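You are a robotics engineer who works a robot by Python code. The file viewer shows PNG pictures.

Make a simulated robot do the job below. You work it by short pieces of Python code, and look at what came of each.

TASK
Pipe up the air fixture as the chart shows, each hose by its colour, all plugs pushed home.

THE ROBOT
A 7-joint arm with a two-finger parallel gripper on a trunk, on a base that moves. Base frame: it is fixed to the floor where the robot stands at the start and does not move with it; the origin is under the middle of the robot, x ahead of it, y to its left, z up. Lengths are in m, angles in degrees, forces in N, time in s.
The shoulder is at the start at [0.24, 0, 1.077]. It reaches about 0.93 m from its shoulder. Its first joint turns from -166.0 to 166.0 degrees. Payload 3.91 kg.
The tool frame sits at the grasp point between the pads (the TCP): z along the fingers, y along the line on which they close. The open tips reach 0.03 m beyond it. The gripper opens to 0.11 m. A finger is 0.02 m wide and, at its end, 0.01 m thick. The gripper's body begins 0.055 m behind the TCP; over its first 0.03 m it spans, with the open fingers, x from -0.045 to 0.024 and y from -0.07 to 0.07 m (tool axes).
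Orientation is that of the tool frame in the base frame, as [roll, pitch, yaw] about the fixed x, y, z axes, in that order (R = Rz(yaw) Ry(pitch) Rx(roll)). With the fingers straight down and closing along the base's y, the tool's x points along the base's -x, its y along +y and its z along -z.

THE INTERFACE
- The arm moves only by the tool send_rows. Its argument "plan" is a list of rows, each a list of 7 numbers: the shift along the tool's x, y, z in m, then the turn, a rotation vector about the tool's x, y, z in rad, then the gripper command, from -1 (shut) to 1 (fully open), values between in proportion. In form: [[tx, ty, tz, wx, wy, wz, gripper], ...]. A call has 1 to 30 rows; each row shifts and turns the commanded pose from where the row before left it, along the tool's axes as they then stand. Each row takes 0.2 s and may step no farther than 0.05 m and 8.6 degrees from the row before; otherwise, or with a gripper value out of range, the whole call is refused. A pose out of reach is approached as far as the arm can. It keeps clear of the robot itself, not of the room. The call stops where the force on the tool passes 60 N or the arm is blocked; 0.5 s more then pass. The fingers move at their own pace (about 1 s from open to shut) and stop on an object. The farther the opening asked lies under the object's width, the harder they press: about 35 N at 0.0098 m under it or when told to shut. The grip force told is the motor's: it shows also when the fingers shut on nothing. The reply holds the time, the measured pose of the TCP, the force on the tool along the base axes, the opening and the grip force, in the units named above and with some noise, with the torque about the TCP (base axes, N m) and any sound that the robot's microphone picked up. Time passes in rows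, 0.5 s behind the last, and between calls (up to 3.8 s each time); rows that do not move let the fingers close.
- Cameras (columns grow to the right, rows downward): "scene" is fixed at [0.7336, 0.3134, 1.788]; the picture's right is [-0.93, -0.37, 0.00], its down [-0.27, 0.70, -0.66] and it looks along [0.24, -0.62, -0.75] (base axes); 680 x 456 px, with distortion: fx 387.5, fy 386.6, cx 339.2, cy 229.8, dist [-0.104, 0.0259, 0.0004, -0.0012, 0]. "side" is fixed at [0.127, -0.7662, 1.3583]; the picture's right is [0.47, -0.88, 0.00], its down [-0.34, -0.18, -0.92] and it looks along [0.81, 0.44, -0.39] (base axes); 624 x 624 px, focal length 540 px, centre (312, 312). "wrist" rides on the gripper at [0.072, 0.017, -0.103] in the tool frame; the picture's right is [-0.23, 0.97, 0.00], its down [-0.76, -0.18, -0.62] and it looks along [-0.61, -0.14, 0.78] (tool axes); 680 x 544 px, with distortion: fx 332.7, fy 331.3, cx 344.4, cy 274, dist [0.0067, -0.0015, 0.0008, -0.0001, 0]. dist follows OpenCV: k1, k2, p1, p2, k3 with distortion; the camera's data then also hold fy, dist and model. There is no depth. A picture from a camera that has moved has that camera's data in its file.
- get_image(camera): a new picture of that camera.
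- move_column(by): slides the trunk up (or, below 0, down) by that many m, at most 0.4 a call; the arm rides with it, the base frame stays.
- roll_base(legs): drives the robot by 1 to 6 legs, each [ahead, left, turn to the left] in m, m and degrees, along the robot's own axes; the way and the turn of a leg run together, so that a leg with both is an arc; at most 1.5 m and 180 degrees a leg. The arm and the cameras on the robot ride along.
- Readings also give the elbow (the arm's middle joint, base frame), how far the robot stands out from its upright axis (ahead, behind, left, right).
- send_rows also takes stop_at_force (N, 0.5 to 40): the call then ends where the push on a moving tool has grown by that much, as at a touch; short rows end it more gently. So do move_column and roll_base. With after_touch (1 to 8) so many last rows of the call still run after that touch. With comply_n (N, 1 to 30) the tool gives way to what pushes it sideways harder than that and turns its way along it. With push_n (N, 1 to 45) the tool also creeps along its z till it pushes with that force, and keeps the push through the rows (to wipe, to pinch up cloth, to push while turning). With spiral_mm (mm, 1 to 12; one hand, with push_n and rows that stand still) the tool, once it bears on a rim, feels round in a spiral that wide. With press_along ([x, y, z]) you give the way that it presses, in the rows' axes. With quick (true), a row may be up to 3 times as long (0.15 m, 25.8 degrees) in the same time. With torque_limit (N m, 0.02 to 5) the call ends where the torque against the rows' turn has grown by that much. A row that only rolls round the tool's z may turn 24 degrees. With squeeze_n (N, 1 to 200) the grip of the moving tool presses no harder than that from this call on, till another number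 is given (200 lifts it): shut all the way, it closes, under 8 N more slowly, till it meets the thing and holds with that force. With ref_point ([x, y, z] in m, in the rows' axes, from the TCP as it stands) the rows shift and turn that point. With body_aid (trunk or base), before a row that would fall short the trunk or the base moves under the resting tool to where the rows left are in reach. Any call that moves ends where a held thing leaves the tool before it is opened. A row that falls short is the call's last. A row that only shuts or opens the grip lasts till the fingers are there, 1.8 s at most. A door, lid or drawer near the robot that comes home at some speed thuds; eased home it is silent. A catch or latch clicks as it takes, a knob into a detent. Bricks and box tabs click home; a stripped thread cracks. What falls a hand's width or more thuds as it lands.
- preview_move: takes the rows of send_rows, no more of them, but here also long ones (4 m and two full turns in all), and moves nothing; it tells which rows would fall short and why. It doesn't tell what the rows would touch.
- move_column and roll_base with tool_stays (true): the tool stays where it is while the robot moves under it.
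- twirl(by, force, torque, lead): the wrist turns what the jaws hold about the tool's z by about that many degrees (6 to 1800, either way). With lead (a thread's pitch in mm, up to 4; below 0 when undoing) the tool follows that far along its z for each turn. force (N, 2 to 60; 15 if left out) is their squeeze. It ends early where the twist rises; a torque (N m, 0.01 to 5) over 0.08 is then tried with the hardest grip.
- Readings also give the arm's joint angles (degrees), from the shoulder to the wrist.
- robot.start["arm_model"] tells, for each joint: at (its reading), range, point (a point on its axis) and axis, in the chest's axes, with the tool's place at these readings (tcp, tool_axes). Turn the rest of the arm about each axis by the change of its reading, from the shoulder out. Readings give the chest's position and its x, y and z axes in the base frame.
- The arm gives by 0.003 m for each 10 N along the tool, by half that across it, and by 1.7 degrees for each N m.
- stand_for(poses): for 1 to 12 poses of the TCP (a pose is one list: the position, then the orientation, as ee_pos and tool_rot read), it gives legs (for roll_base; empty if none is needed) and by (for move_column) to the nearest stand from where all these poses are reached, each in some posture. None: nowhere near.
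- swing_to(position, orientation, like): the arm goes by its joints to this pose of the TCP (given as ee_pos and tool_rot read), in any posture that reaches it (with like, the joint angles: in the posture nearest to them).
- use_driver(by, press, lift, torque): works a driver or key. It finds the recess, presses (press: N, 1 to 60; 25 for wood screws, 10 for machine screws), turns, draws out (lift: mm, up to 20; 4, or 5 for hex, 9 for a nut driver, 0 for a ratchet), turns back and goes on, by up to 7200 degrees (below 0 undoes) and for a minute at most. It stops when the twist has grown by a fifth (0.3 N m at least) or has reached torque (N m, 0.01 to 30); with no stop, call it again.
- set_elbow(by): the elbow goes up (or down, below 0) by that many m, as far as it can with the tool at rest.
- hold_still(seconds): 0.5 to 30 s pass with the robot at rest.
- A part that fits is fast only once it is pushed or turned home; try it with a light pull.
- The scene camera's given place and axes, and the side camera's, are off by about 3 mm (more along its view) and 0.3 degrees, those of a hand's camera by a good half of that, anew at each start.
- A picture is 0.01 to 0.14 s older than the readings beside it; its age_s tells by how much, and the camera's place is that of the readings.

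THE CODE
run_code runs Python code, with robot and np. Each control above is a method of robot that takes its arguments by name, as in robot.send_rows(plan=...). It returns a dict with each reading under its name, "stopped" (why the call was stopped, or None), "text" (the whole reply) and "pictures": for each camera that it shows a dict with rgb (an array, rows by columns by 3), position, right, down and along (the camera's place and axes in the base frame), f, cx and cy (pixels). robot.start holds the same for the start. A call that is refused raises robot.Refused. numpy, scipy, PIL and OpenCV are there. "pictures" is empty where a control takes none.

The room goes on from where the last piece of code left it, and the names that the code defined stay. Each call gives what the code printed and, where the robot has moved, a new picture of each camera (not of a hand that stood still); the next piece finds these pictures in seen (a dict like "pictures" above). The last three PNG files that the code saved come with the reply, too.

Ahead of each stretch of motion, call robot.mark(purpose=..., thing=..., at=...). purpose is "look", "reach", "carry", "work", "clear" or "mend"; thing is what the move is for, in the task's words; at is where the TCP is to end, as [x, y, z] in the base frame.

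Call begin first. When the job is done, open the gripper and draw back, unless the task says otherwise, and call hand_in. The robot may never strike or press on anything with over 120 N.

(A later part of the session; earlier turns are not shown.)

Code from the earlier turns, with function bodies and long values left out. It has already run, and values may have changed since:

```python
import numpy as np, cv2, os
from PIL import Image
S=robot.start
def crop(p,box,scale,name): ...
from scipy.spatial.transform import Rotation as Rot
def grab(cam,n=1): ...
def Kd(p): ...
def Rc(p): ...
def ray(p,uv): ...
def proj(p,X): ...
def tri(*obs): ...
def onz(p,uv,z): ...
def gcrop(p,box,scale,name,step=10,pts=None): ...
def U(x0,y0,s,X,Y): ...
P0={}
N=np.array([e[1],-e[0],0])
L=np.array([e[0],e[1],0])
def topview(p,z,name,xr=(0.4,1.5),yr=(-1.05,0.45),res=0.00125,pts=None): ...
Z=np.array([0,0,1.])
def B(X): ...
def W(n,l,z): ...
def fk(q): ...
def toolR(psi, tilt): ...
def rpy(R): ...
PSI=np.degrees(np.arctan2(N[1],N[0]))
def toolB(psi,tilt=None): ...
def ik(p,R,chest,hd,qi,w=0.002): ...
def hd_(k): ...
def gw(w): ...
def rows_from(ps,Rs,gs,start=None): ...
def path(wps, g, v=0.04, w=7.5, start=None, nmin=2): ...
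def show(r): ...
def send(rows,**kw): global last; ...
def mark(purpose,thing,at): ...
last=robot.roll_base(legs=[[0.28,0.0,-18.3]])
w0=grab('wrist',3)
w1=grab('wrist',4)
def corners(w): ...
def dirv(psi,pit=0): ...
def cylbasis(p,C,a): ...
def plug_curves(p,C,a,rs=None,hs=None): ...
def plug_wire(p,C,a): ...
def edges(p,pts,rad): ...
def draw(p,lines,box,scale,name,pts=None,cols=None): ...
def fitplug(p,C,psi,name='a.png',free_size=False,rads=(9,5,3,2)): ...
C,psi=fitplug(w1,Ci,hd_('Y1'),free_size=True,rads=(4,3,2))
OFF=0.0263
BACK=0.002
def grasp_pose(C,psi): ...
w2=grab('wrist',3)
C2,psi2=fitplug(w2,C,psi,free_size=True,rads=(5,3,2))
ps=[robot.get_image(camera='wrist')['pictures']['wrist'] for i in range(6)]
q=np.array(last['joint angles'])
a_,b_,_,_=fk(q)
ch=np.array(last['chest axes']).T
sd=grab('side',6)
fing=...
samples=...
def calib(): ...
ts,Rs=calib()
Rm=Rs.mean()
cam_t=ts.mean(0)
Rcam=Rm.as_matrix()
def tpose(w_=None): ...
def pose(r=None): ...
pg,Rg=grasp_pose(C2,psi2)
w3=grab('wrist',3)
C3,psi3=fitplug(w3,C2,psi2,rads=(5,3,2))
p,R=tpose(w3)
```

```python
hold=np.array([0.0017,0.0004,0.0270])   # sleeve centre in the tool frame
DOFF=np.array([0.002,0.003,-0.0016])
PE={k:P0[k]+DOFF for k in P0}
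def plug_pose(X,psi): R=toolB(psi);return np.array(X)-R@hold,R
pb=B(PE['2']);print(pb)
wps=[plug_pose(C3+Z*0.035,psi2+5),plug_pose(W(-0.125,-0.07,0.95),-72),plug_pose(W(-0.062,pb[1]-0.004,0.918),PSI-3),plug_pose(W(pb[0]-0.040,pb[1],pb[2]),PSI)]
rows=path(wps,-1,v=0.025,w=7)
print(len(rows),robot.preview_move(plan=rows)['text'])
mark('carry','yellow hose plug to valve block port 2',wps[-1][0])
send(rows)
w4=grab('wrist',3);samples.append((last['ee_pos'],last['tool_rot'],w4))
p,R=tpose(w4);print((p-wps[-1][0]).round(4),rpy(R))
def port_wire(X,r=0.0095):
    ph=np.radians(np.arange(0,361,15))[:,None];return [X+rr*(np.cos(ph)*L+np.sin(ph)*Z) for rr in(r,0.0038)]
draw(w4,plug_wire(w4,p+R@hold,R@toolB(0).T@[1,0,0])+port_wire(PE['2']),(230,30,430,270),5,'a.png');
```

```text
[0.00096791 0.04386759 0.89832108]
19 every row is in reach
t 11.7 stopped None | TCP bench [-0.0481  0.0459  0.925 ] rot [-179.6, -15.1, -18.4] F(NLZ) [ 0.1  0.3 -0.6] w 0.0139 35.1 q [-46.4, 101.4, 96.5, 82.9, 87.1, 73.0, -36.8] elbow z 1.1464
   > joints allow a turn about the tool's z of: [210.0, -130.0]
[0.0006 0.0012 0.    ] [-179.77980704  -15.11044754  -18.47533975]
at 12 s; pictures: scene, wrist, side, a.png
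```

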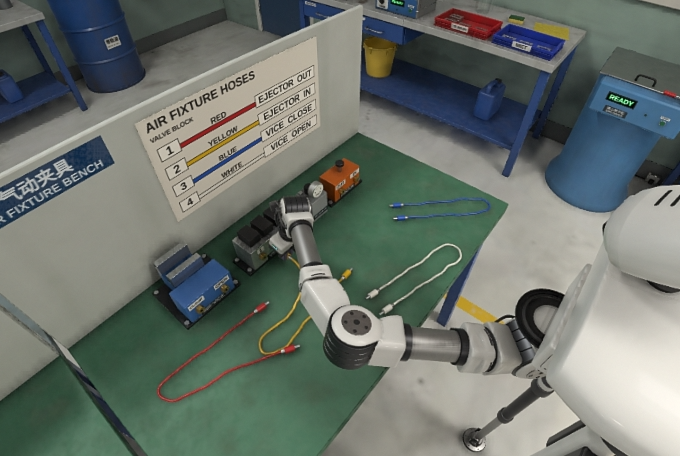

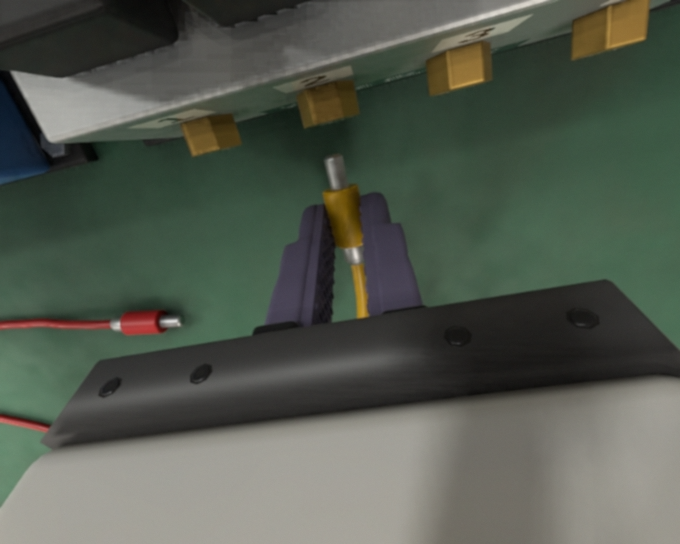

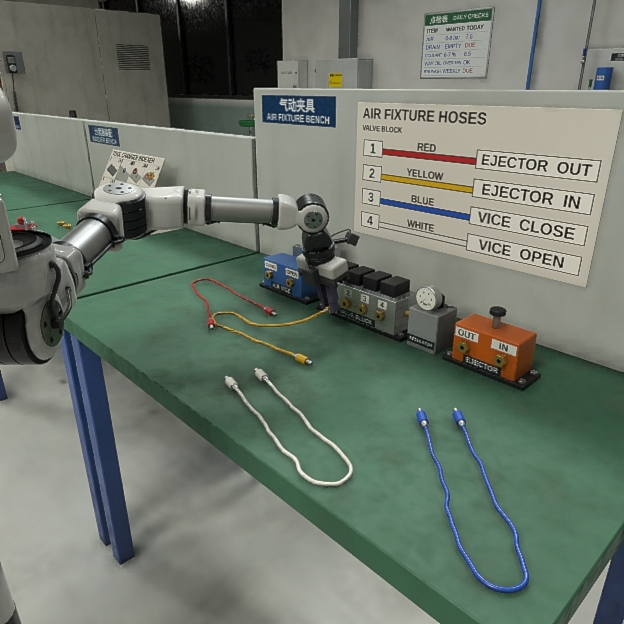

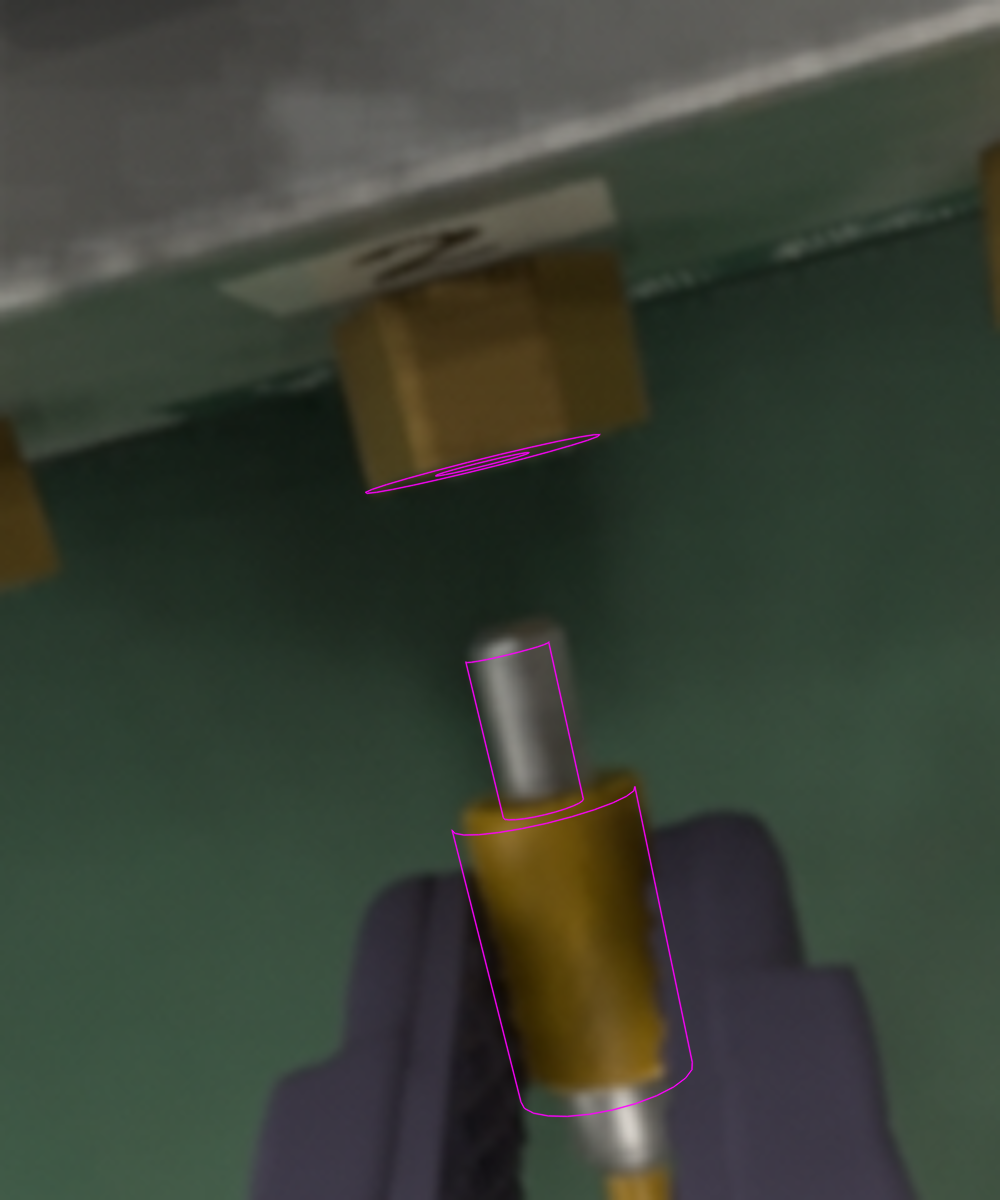

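```python
def zoom(p,box,s,gain=1.0):
    x0,y0,x1,y1=box;im=cv2.resize(p['rgb'][y0:y1,x0:x1],None,fx=s,fy=s,interpolation=cv2.INTER_CUBIC).astype(float)
    return np.clip(255*(im/255)**(1/gain),0,255).astype(np.uint8)
w4=grab('wrist',6)
Image.fromarray(np.hstack([zoom(w,(305,145,385,285),6,1.5) for w in (w2,w3,w4)])).save('a.png')
sd=grab('side',8)
draw(sd,plug_wire(sd,p+R@hold,R@toolB(0).T@[1,0,0])+port_wire(PE['2']),(295,275,375,330),14,'b.png');
gcrop(dict(rgb=np.clip(255*(w4['rgb']/255.)**(1/1.5),0,255).astype(np.uint8)),(160,0,660,200),3,'c.png',20)
```

```text
at 12 s; pictures: a.png, b.png, c.png
```

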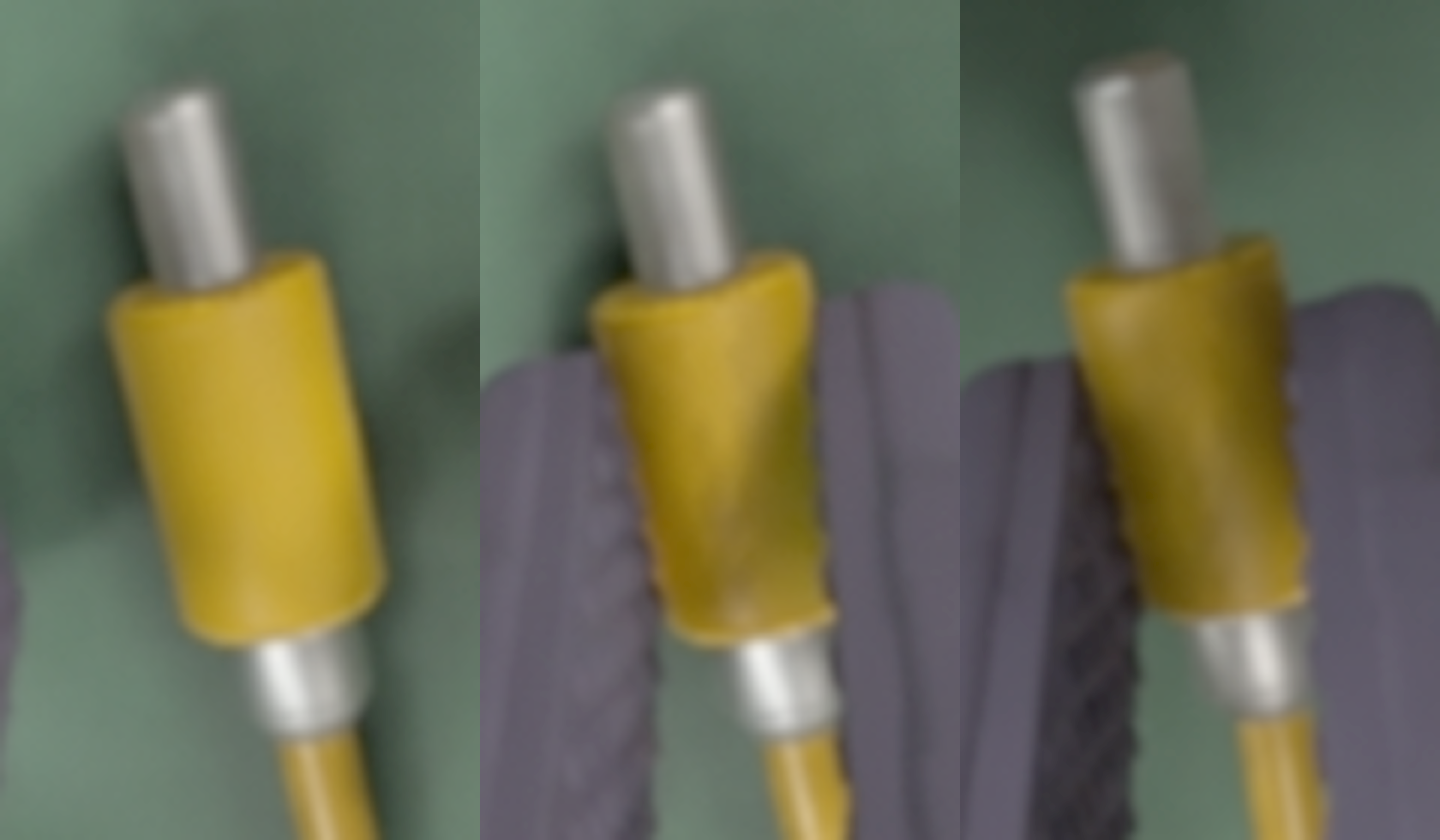

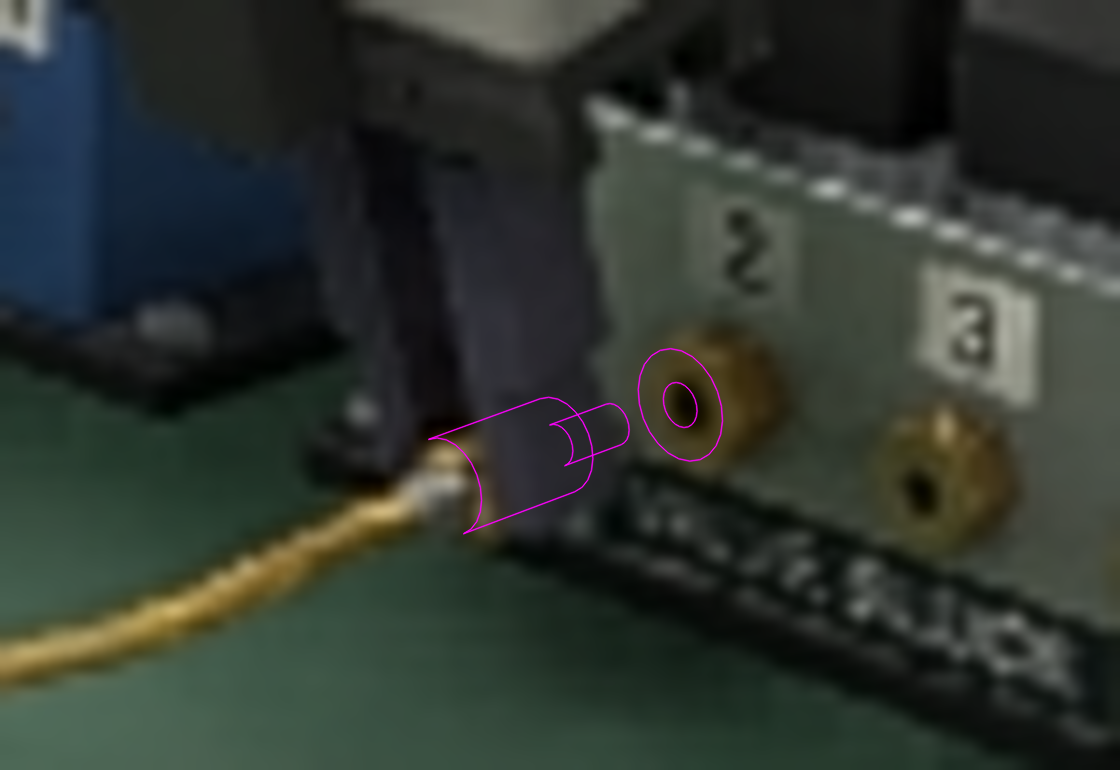

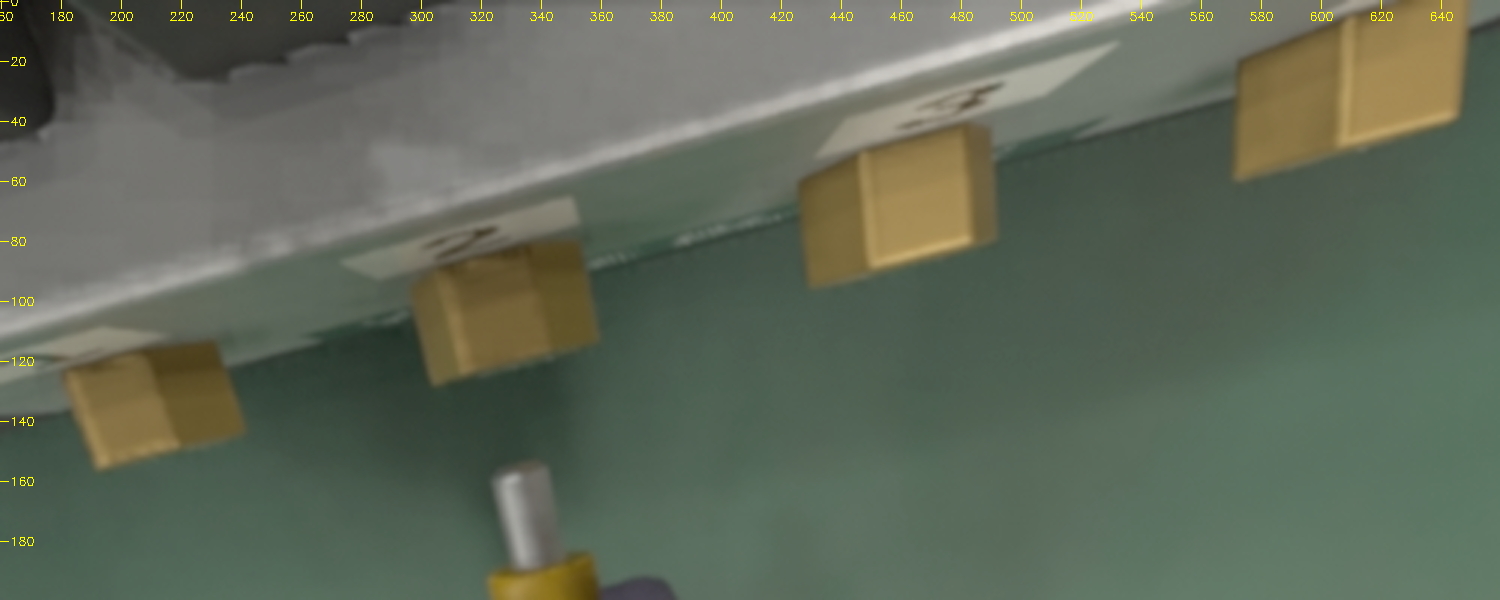

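```python
hx={'1':((97,469),(245,434)),'2':((432,386),(599,343)),'3':((808,288),(998,240)),'4':((1234,181),(1460,120))}
for z in (0.896,0.8985,0.901):
    print(z,[B((onz(w4,U(160,0,3,*a),z)+onz(w4,U(160,0,3,*b),z))/2)[:2].round(4) for a,b in hx.values()])
print([B(P0[k]).round(4) for k in hx])
p,R=tpose(w4)
for nm,uv in dict(tipL=(1078,75),tipR=(1185,55),sl=(1066,288),sr=(1280,238),ferL=(1222,715),ferR=(1310,700)).items():
    X=onz(w4,U(305,145,6,uv[0]-960,uv[1]),0.8983);print(nm,B(X).round(4),(R.T@(X-p)).round(4))
p3,R3=tpose(w3)
for nm,uv in dict(tipL=(606,108),tipR=(706,88),sl=(592,312),sr=(810,260)).items():
    X=onz(w3,U(305,145,6,uv[0]-480,uv[1]),0.86);print(nm,(R3.T@(X-p3)).round(4))
print(p,p3)
```

```text
0.896 [array([0.0009, 0.092 ]), array([0.001, 0.042]), array([ 0.0013, -0.0084]), array([ 0.0013, -0.0593])]
0.8985 [array([0.0009, 0.0909]), array([0.0009, 0.0418]), array([ 0.0012, -0.0077]), array([ 0.0012, -0.0578])]
0.901 [array([0.0008, 0.0898]), array([0.0008, 0.0415]), array([ 0.0011, -0.0071]), array([ 0.0011, -0.0563])]
[array([-2.000e-04,  8.980e-02,  9.001e-01]), array([0.    , 0.0404, 0.8999]), array([ 5.000e-04, -1.020e-02,  9.004e-01]), array([ 5.000e-04, -6.030e-02,  9.002e-01])]
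tipL [-0.0115  0.0477  0.8983] [ 0.028  -0.0021  0.0342]
tipR [-0.0118  0.0403  0.8983] [0.0277 0.0054 0.0341]
sl [-0.0253  0.0521  0.8983] [ 0.0147 -0.0064  0.0306]
sr [-0.0251  0.0365  0.8983] [0.0149 0.0092 0.0306]
ferL [-0.0597  0.0483  0.8983] [-0.0186 -0.0026  0.0216]
ferR [-0.0598  0.0414  0.8983] [-0.0186  0.0043  0.0215]
tipL [ 0.0258 -0.0021  0.0339]
tipR [0.0256 0.005  0.0339]
sl [ 0.0128 -0.0065  0.0305]
sr [0.0131 0.0096 0.0306]
[ 1.12461012 -0.26752428  0.92397115] [ 0.93764531 -0.43524959  0.88613717]
at 12 s; pictures: none, as the robot has not moved
```

```python
def line(d,n,g,R=None):
    R=pose()[1] if R is None else R
    return [[float(x) for x in np.r_[R.T@np.array(d)/n,0,0,0,g]] for i in range(n)]
p,R=pose();pin=p.copy()
mark('work','yellow hose plug into valve block port 2',p+0.0256*N-0.0022*L)
rows=line(0.007*N-0.0022*L,2,-1,R)+line(0.018*N,6,-1,R)
send(rows,stop_at_force=10)
w5=grab('wrist',3);p,R=tpose(w5);print('moved',(B(p)-B(pin)).round(4),last['torque'])
Image.fromarray(zoom(w5,(270,90,410,290),5,1.5)).save('a.png')
```

```text
t 13.7 stopped stopped in row 7: the force on the tool changed by as much as was asked; the commanded pose now lies on the row's line, as far along as the tool got | TCP bench [-0.0354  0.0446  0.9228] rot [179.9, -14.6, -18.4] F(NLZ) [-1.4  0.5 -0.1] w 0.0142 34.9 q [-44.1, 100.8, 96.6, 78.9, 86.5, 73.5, -34.9] elbow z 1.1411
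   > joints allow a turn about the tool's z of: [200.0, -140.0]
   > stopped in row 7: the force on the tool changed by as much as was asked; the commanded pose now lies on the row's line, as far along as the tool got
moved [ 0.0116 -0.0032 -0.002 ] [0.03, 0.03, -0.03]
at 14 s; pictures: scene, wrist, side, a.png
```

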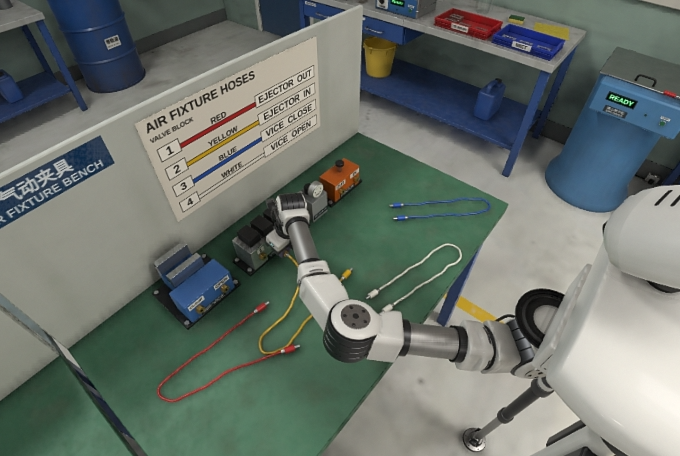

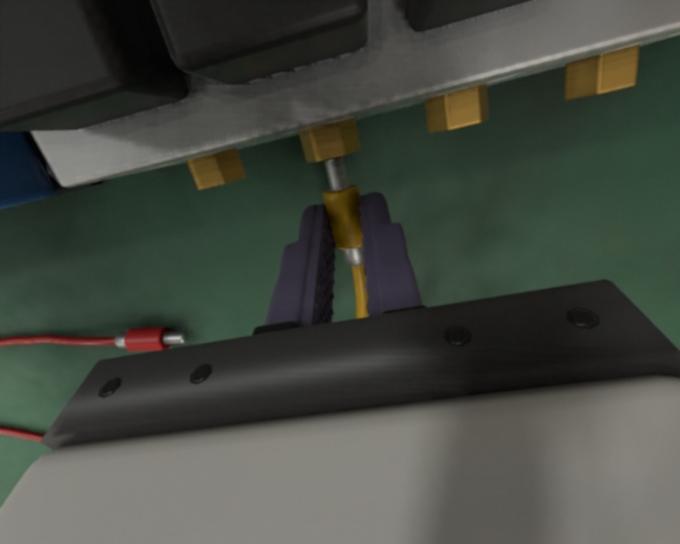

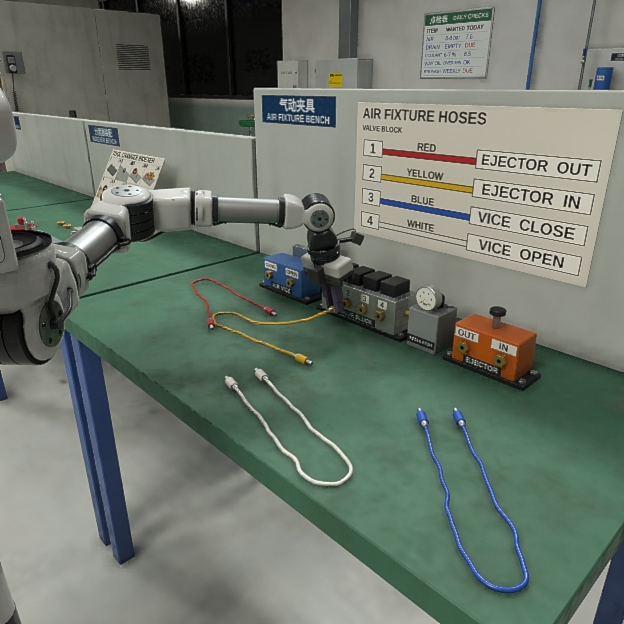

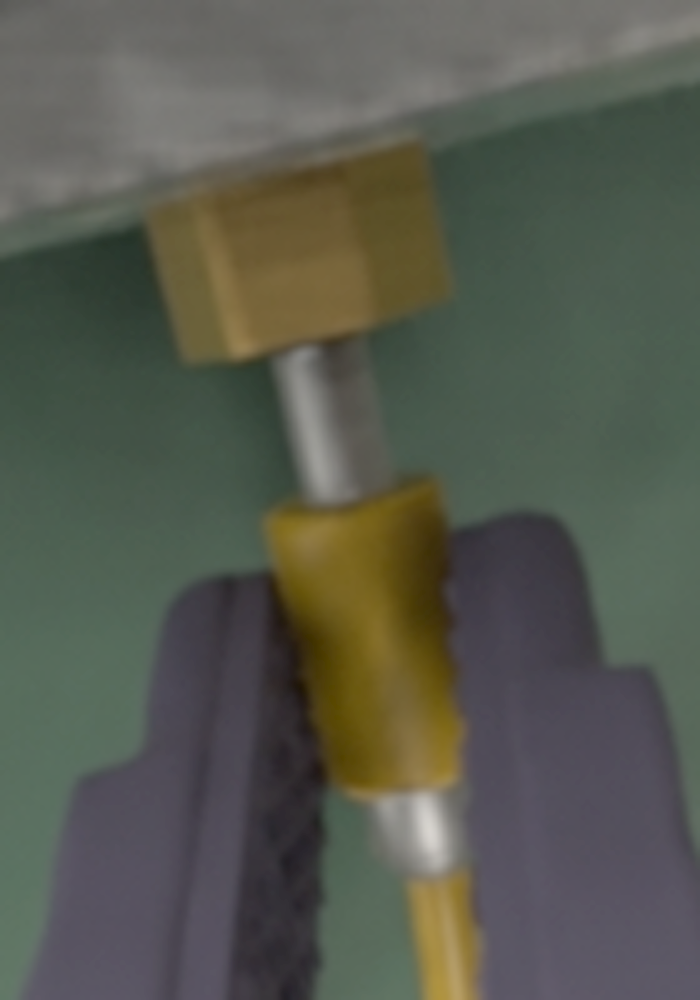

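```python
w5=grab('wrist',6)
gcrop(dict(rgb=np.clip(255*(w5['rgb']/255.)**(1/1.5),0,255).astype(np.uint8)),(160,20,660,220),3,'c.png',20)
p,R=tpose(w5);print(B(p),rpy(R))
q=np.array(last['joint angles']);a_,b_,_,_=fk(q);print(B(np.array(last['chest axes']).T@a_+last['chest position']),last['chest position'],last['trunk travel left (down, up)'])
a_,b_,_,_=fk(np.array([-46.4, 101.4, 96.5, 82.9, 87.1, 73.0, -36.8]));print(B(np.array(last['chest axes']).T@a_+last['chest position']))
sd2=grab('side',8)
Image.fromarray(np.vstack([zoom(s_,(305,285,375,325),14,1.3) for s_ in (sd,sd2)])).save('b.png')
```

```text
[-0.03588463  0.04235218  0.92196529] [179.9580162  -14.62184228 -18.33096039]
[-0.03515712  0.04224805  0.92378988] [0.4076, -0.0889, 1.078] [-0.592, 0.09]
[-0.04856349  0.04507875  0.92409888]
at 14 s; pictures: c.png, b.png
```

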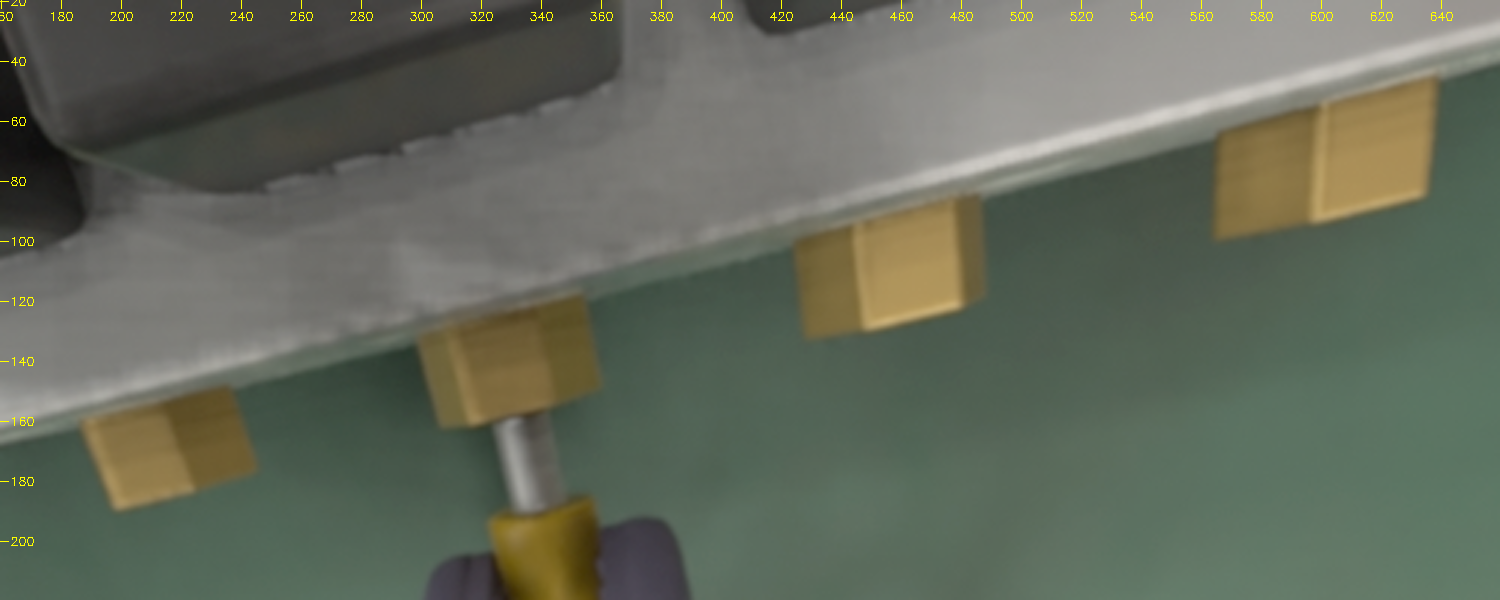

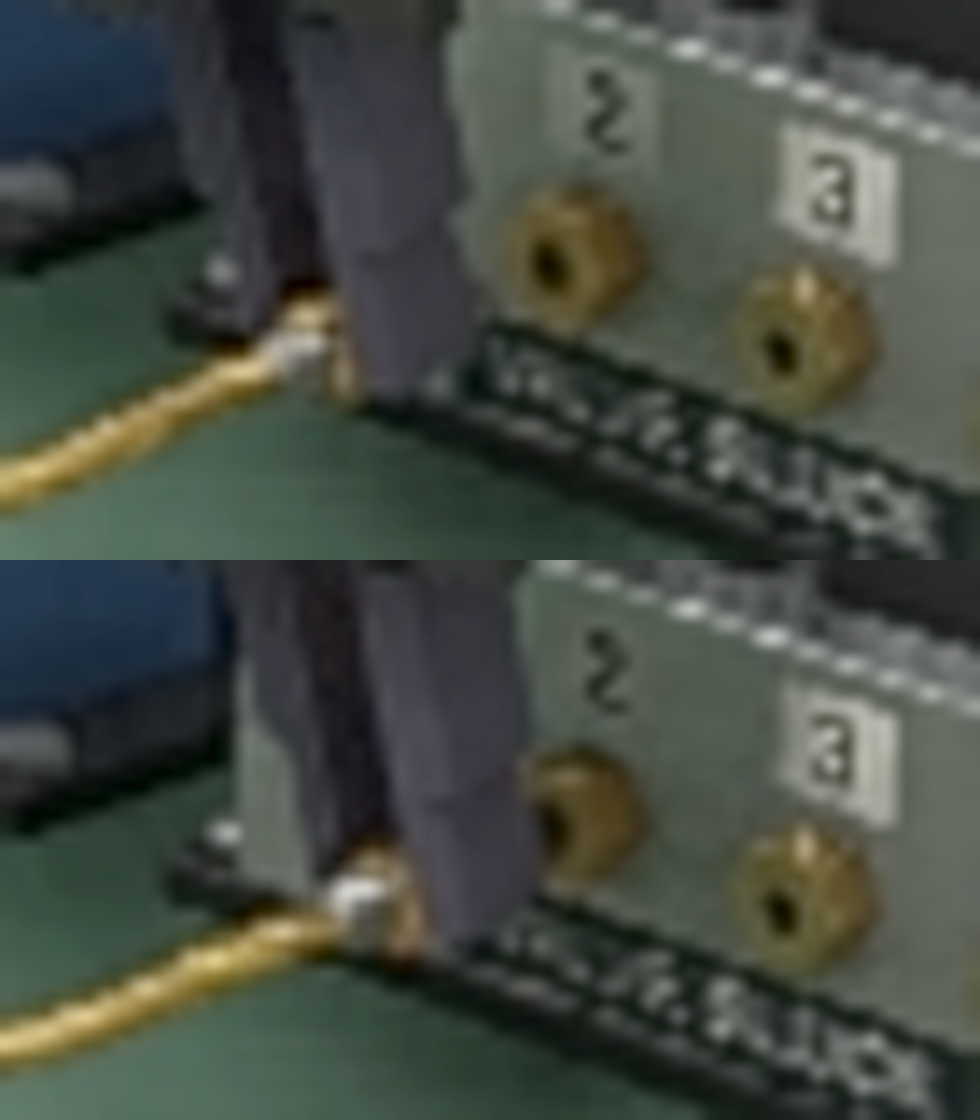

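```python
hx5={'1':((114,511),(259,470)),'2':((440,430),(602,388)),'3':((804,340),(986,297)),'4':((1214,241),(1428,195))}
for z in (0.894,0.896,0.8985):
    print(z,[B((onz(w5,U(160,20,3,*a),z)+onz(w5,U(160,20,3,*b),z))/2)[:2].round(4) for a,b in hx5.values()])
print(B(onz(w5,U(160,20,3,524,418),.896)),B(onz(w5,U(270,90,5,355,500),.896)),B(onz(w5,U(270,90,5,422,838),.896)))
H=P0['2']
for d in (0,0.043,0.056):
    uv=proj(sd,H-d*N);print(d,((uv-[305,285]+.5)*14).round(0))
print('per mm: z',((proj(sd,H+0.001*Z)-proj(sd,H))*14).round(1),'L',((proj(sd,H+0.001*L)-proj(sd,H))*14).round(1),'N',((proj(sd,H+0.001*N)-proj(sd,H))*14).round(1))
# same check on the lying plug
for s_,nm in((sd2,'b.png'),):
    draw(s_,plug_wire(s_,H-0.0256*N,N)+[np.array([H-0.09*N,H])],(305,285,375,325),18,nm)
```

```text
0.894 [array([-0.0011,  0.0914]), array([-0.0007,  0.041 ]), array([-0.0004, -0.0096]), array([-0.0004, -0.0608])]
0.896 [array([-0.001 ,  0.0905]), array([-0.0006,  0.0408]), array([-0.0003, -0.0091]), array([-0.0003, -0.0596])]
0.8985 [array([-0.0008,  0.0893]), array([-0.0004,  0.0405]), array([-0.0001, -0.0085]), array([-0.0001, -0.0581])]
[-0.00177558  0.04053742  0.896     ] [-0.01441589  0.04081237  0.896     ] [-0.04585231  0.04169843  0.896     ]
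0 [552. 263.]
0.043 [365. 332.]
0.056 [307. 353.]
per mm: z [ 0.1 -5.7] L [-4.5 -1.7] N [ 4.2 -1.6]
at 14 s; pictures: b.png
```

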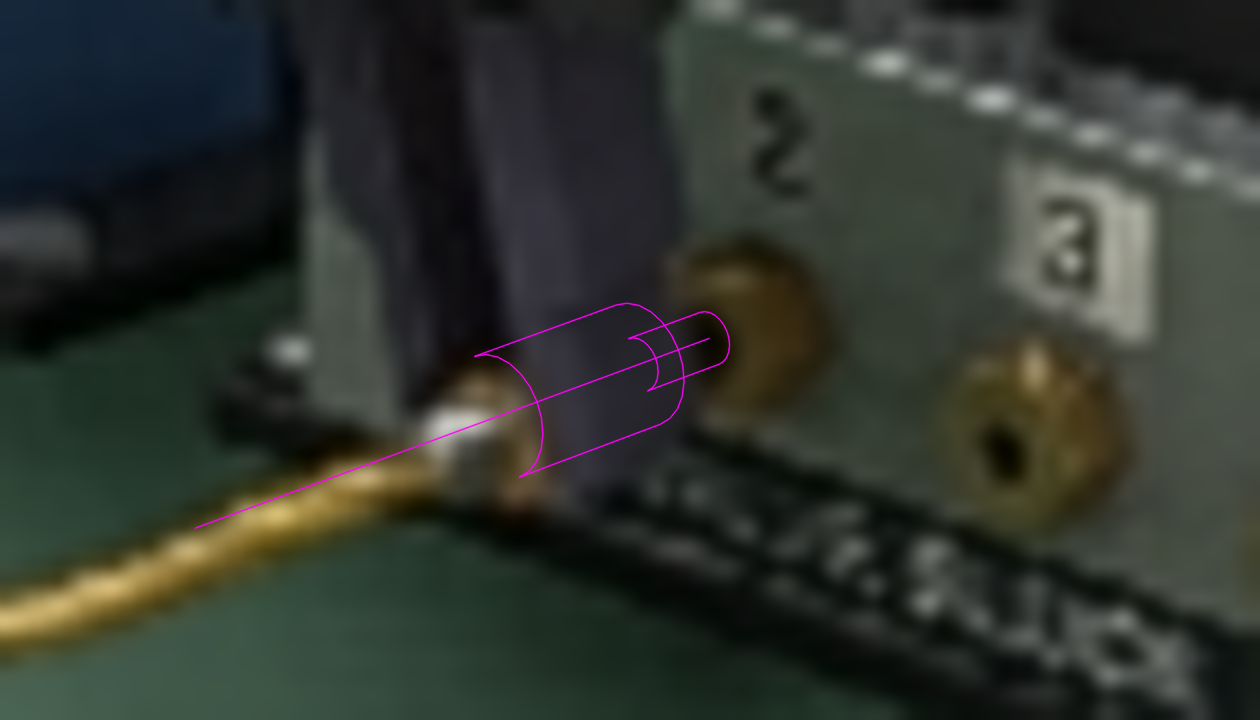

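```python
p,R=pose();pin=p.copy()
mark('mend','yellow hose plug into valve block port 2',p+0.013*N+0.003*Z)
rows=line(-0.0012*N+0.0015*Z,1,-1,R)+line(0.0015*Z+0.0002*L,1,-1,R)+line(0.015*N,6,-1,R)
send(rows,stop_at_force=8)
w6=grab('wrist',3);p,R=tpose(w6);print('moved',(B(p)-B(pin)).round(4),last['torque'])
Image.fromarray(zoom(w6,(270,90,410,290),5,1.5)).save('a.png')
sd2=grab('side',6);draw(sd2,[np.array([H-0.09*N,H])],(305,285,375,325),18,'b.png');
```

```text
t 15.8 stopped stopped in row 8: the force on the tool changed by as much as was asked; the commanded pose now lies on the row's line, as far along as the tool got | TCP bench [-0.0262  0.0431  0.9261] rot [-180.0, -14.9, -18.6] F(NLZ) [ 0.5 -0.2 -0.9] w 0.0142 35.1 q [-42.8, 100.7, 96.5, 76.4, 86.2, 73.8, -33.6] elbow z 1.1384
   > joints allow a turn about the tool's z of: [200.0, -140.0]
   > stopped in row 8: the force on the tool changed by as much as was asked; the commanded pose now lies on the row's line, as far along as the tool got
moved [0.0109 0.0009 0.0039] [0.02, 0.01, -0.02]
at 16 s; pictures: scene, wrist, side, a.png, b.png
```

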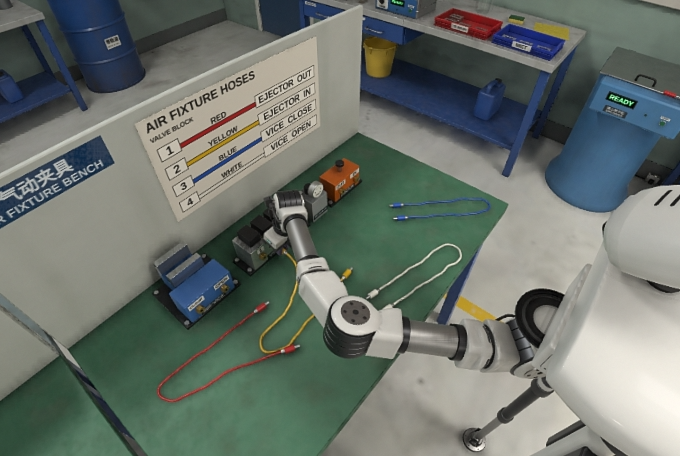

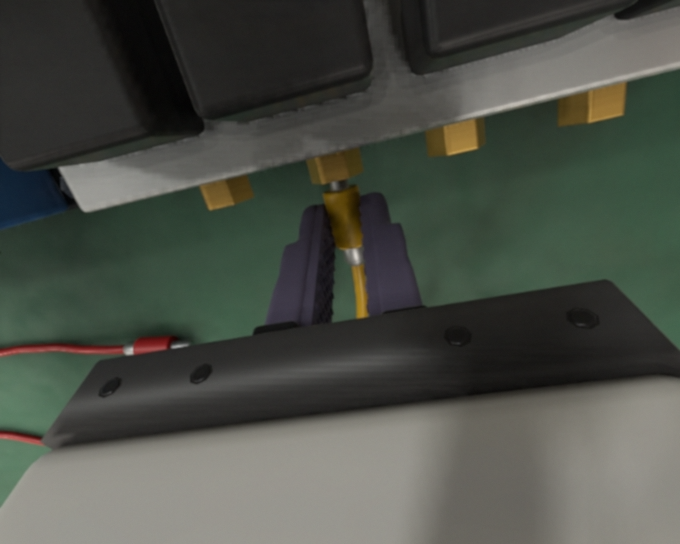

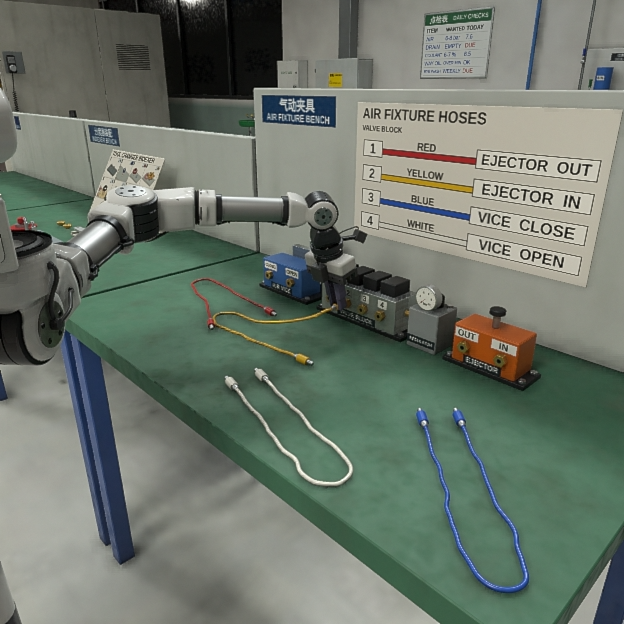

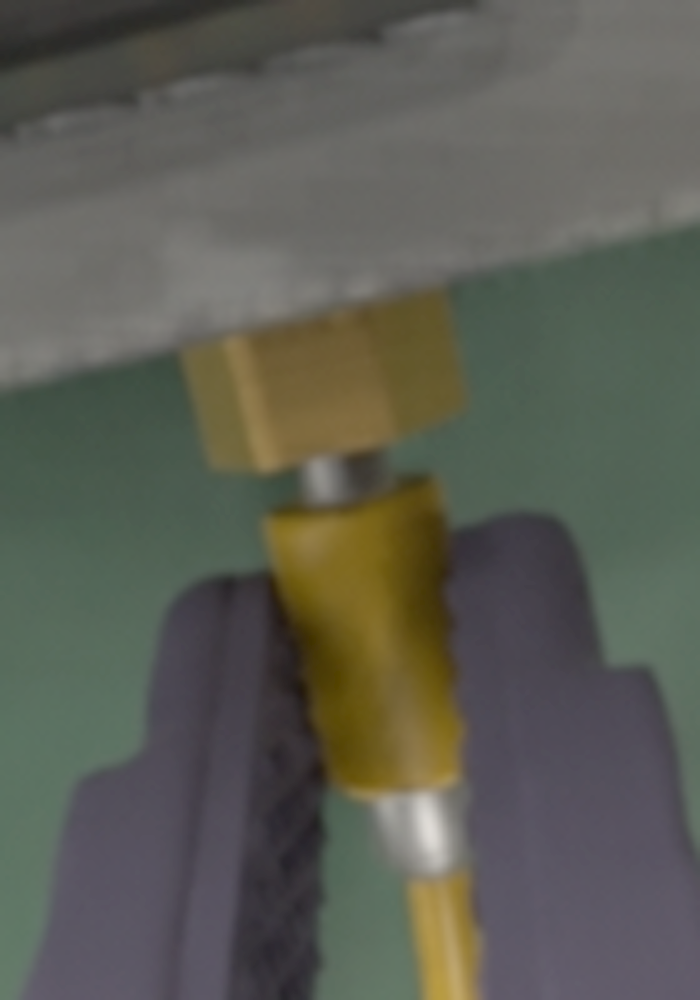

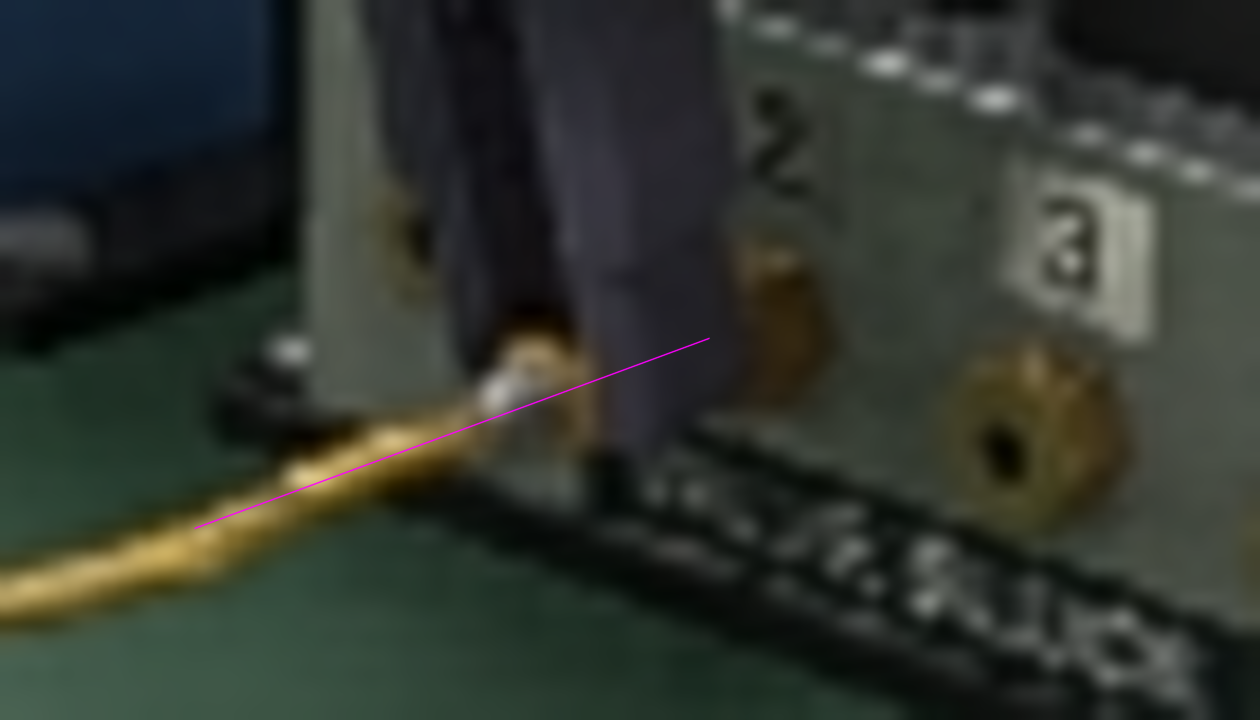

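```python
p,R=pose();pin=p.copy()
mark('work','yellow hose plug home in valve block port 2',p+0.004*N)
send(line(0.010*N,6,-1,R),stop_at_force=28)
w7=grab('wrist',3);p,R=tpose(w7);print('moved',(B(p)-B(pin)).round(4),last['torque'])
Image.fromarray(zoom(w7,(270,90,410,290),5,1.5)).save('a.png')
```

```text
t 17.3 stopped None | TCP bench [-0.0221  0.0427  0.927 ] rot [180.0, -13.9, -18.6] F(NLZ) [-13.2  -0.6  -1.8] w 0.0142 35.3 q [-41.4, 100.4, 96.6, 73.7, 85.5, 74.9, -32.1] elbow z 1.1377
   > joints allow a turn about the tool's z of: [200.0, -140.0]
   > heard: snap
moved [ 0.0051 -0.0006 -0.    ] [0.09, 0.36, 0.01]
at 17 s; pictures: scene, wrist, side, a.png
```

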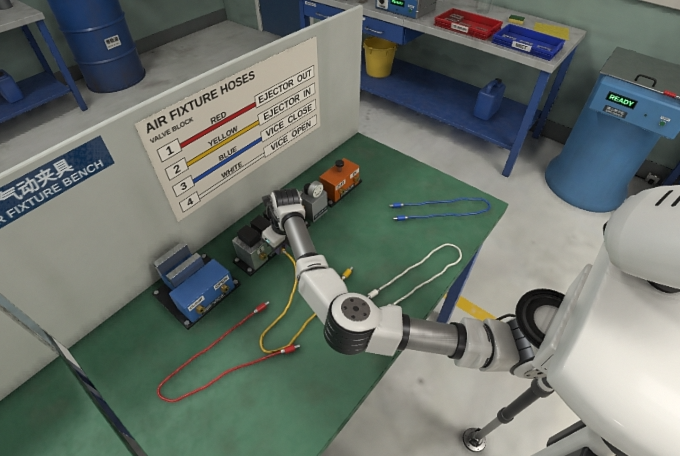

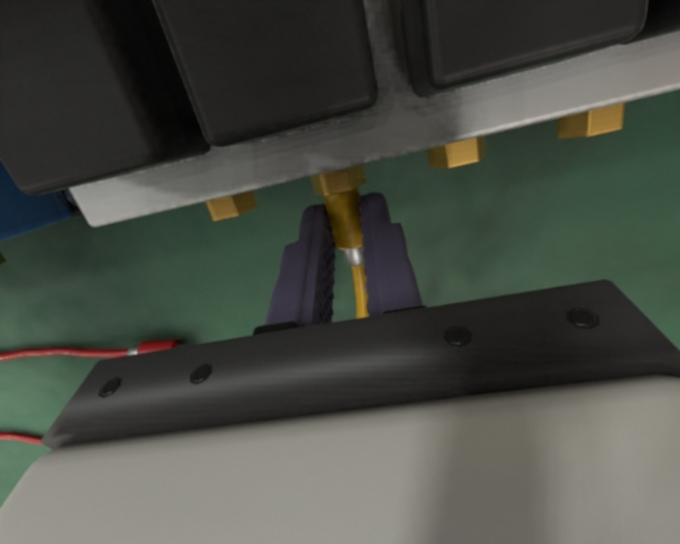

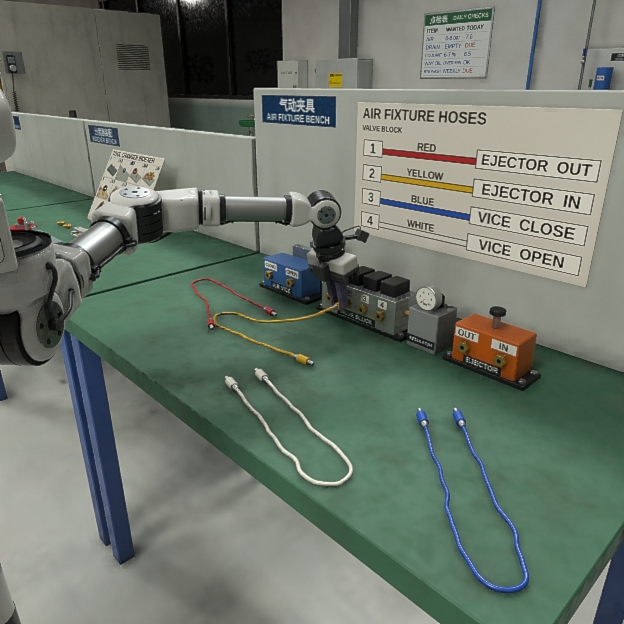

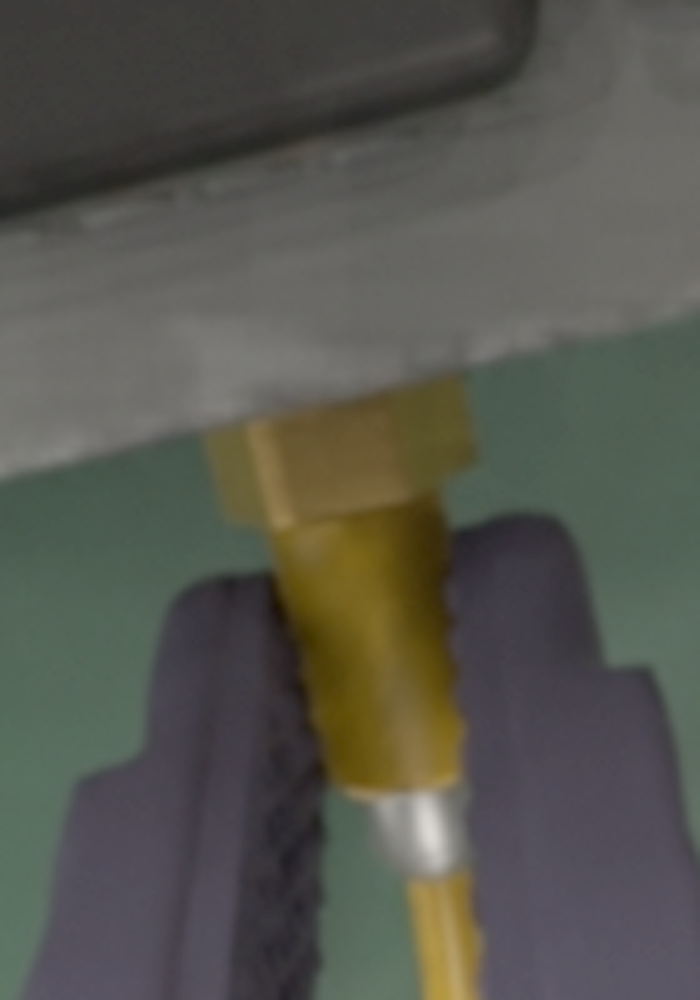

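```python
p,R=pose();pin=p.copy()
mark('work','light pull on yellow plug in port 2',p-0.001*N)
send(line(-0.0078*N,2,-1,R)+line(0*N,2,-1,R))
w8=grab('wrist',2);p,R=tpose(w8);print('moved',(B(p)-B(pin)).round(4))
sc=grab('scene',4);sd=grab('side',4)
Image.fromarray(zoom(w8,(270,130,410,290),4,1.5)).save('a.png')
gcrop(sc,(235,240,395,370),7,'b.png');gcrop(sd,(180,270,350,400),7,'c.png')
```

```text
t 18.2 stopped None | TCP bench [-0.0223  0.0439  0.9259] rot [179.8, -15.3, -18.6] F(NLZ) [ 7.5 -1.3 -2.4] w 0.0142 34.8 q [-42.5, 100.6, 96.5, 75.6, 86.3, 73.5, -33.3] elbow z 1.1403
   > mean force: [6.27, -3.4, -2.57]
   > joints allow a turn about the tool's z of: [200.0, -140.0]
moved [-0.0016 -0.0006  0.0004]
at 18 s; pictures: scene, wrist, side, a.png, b.png, c.png
```

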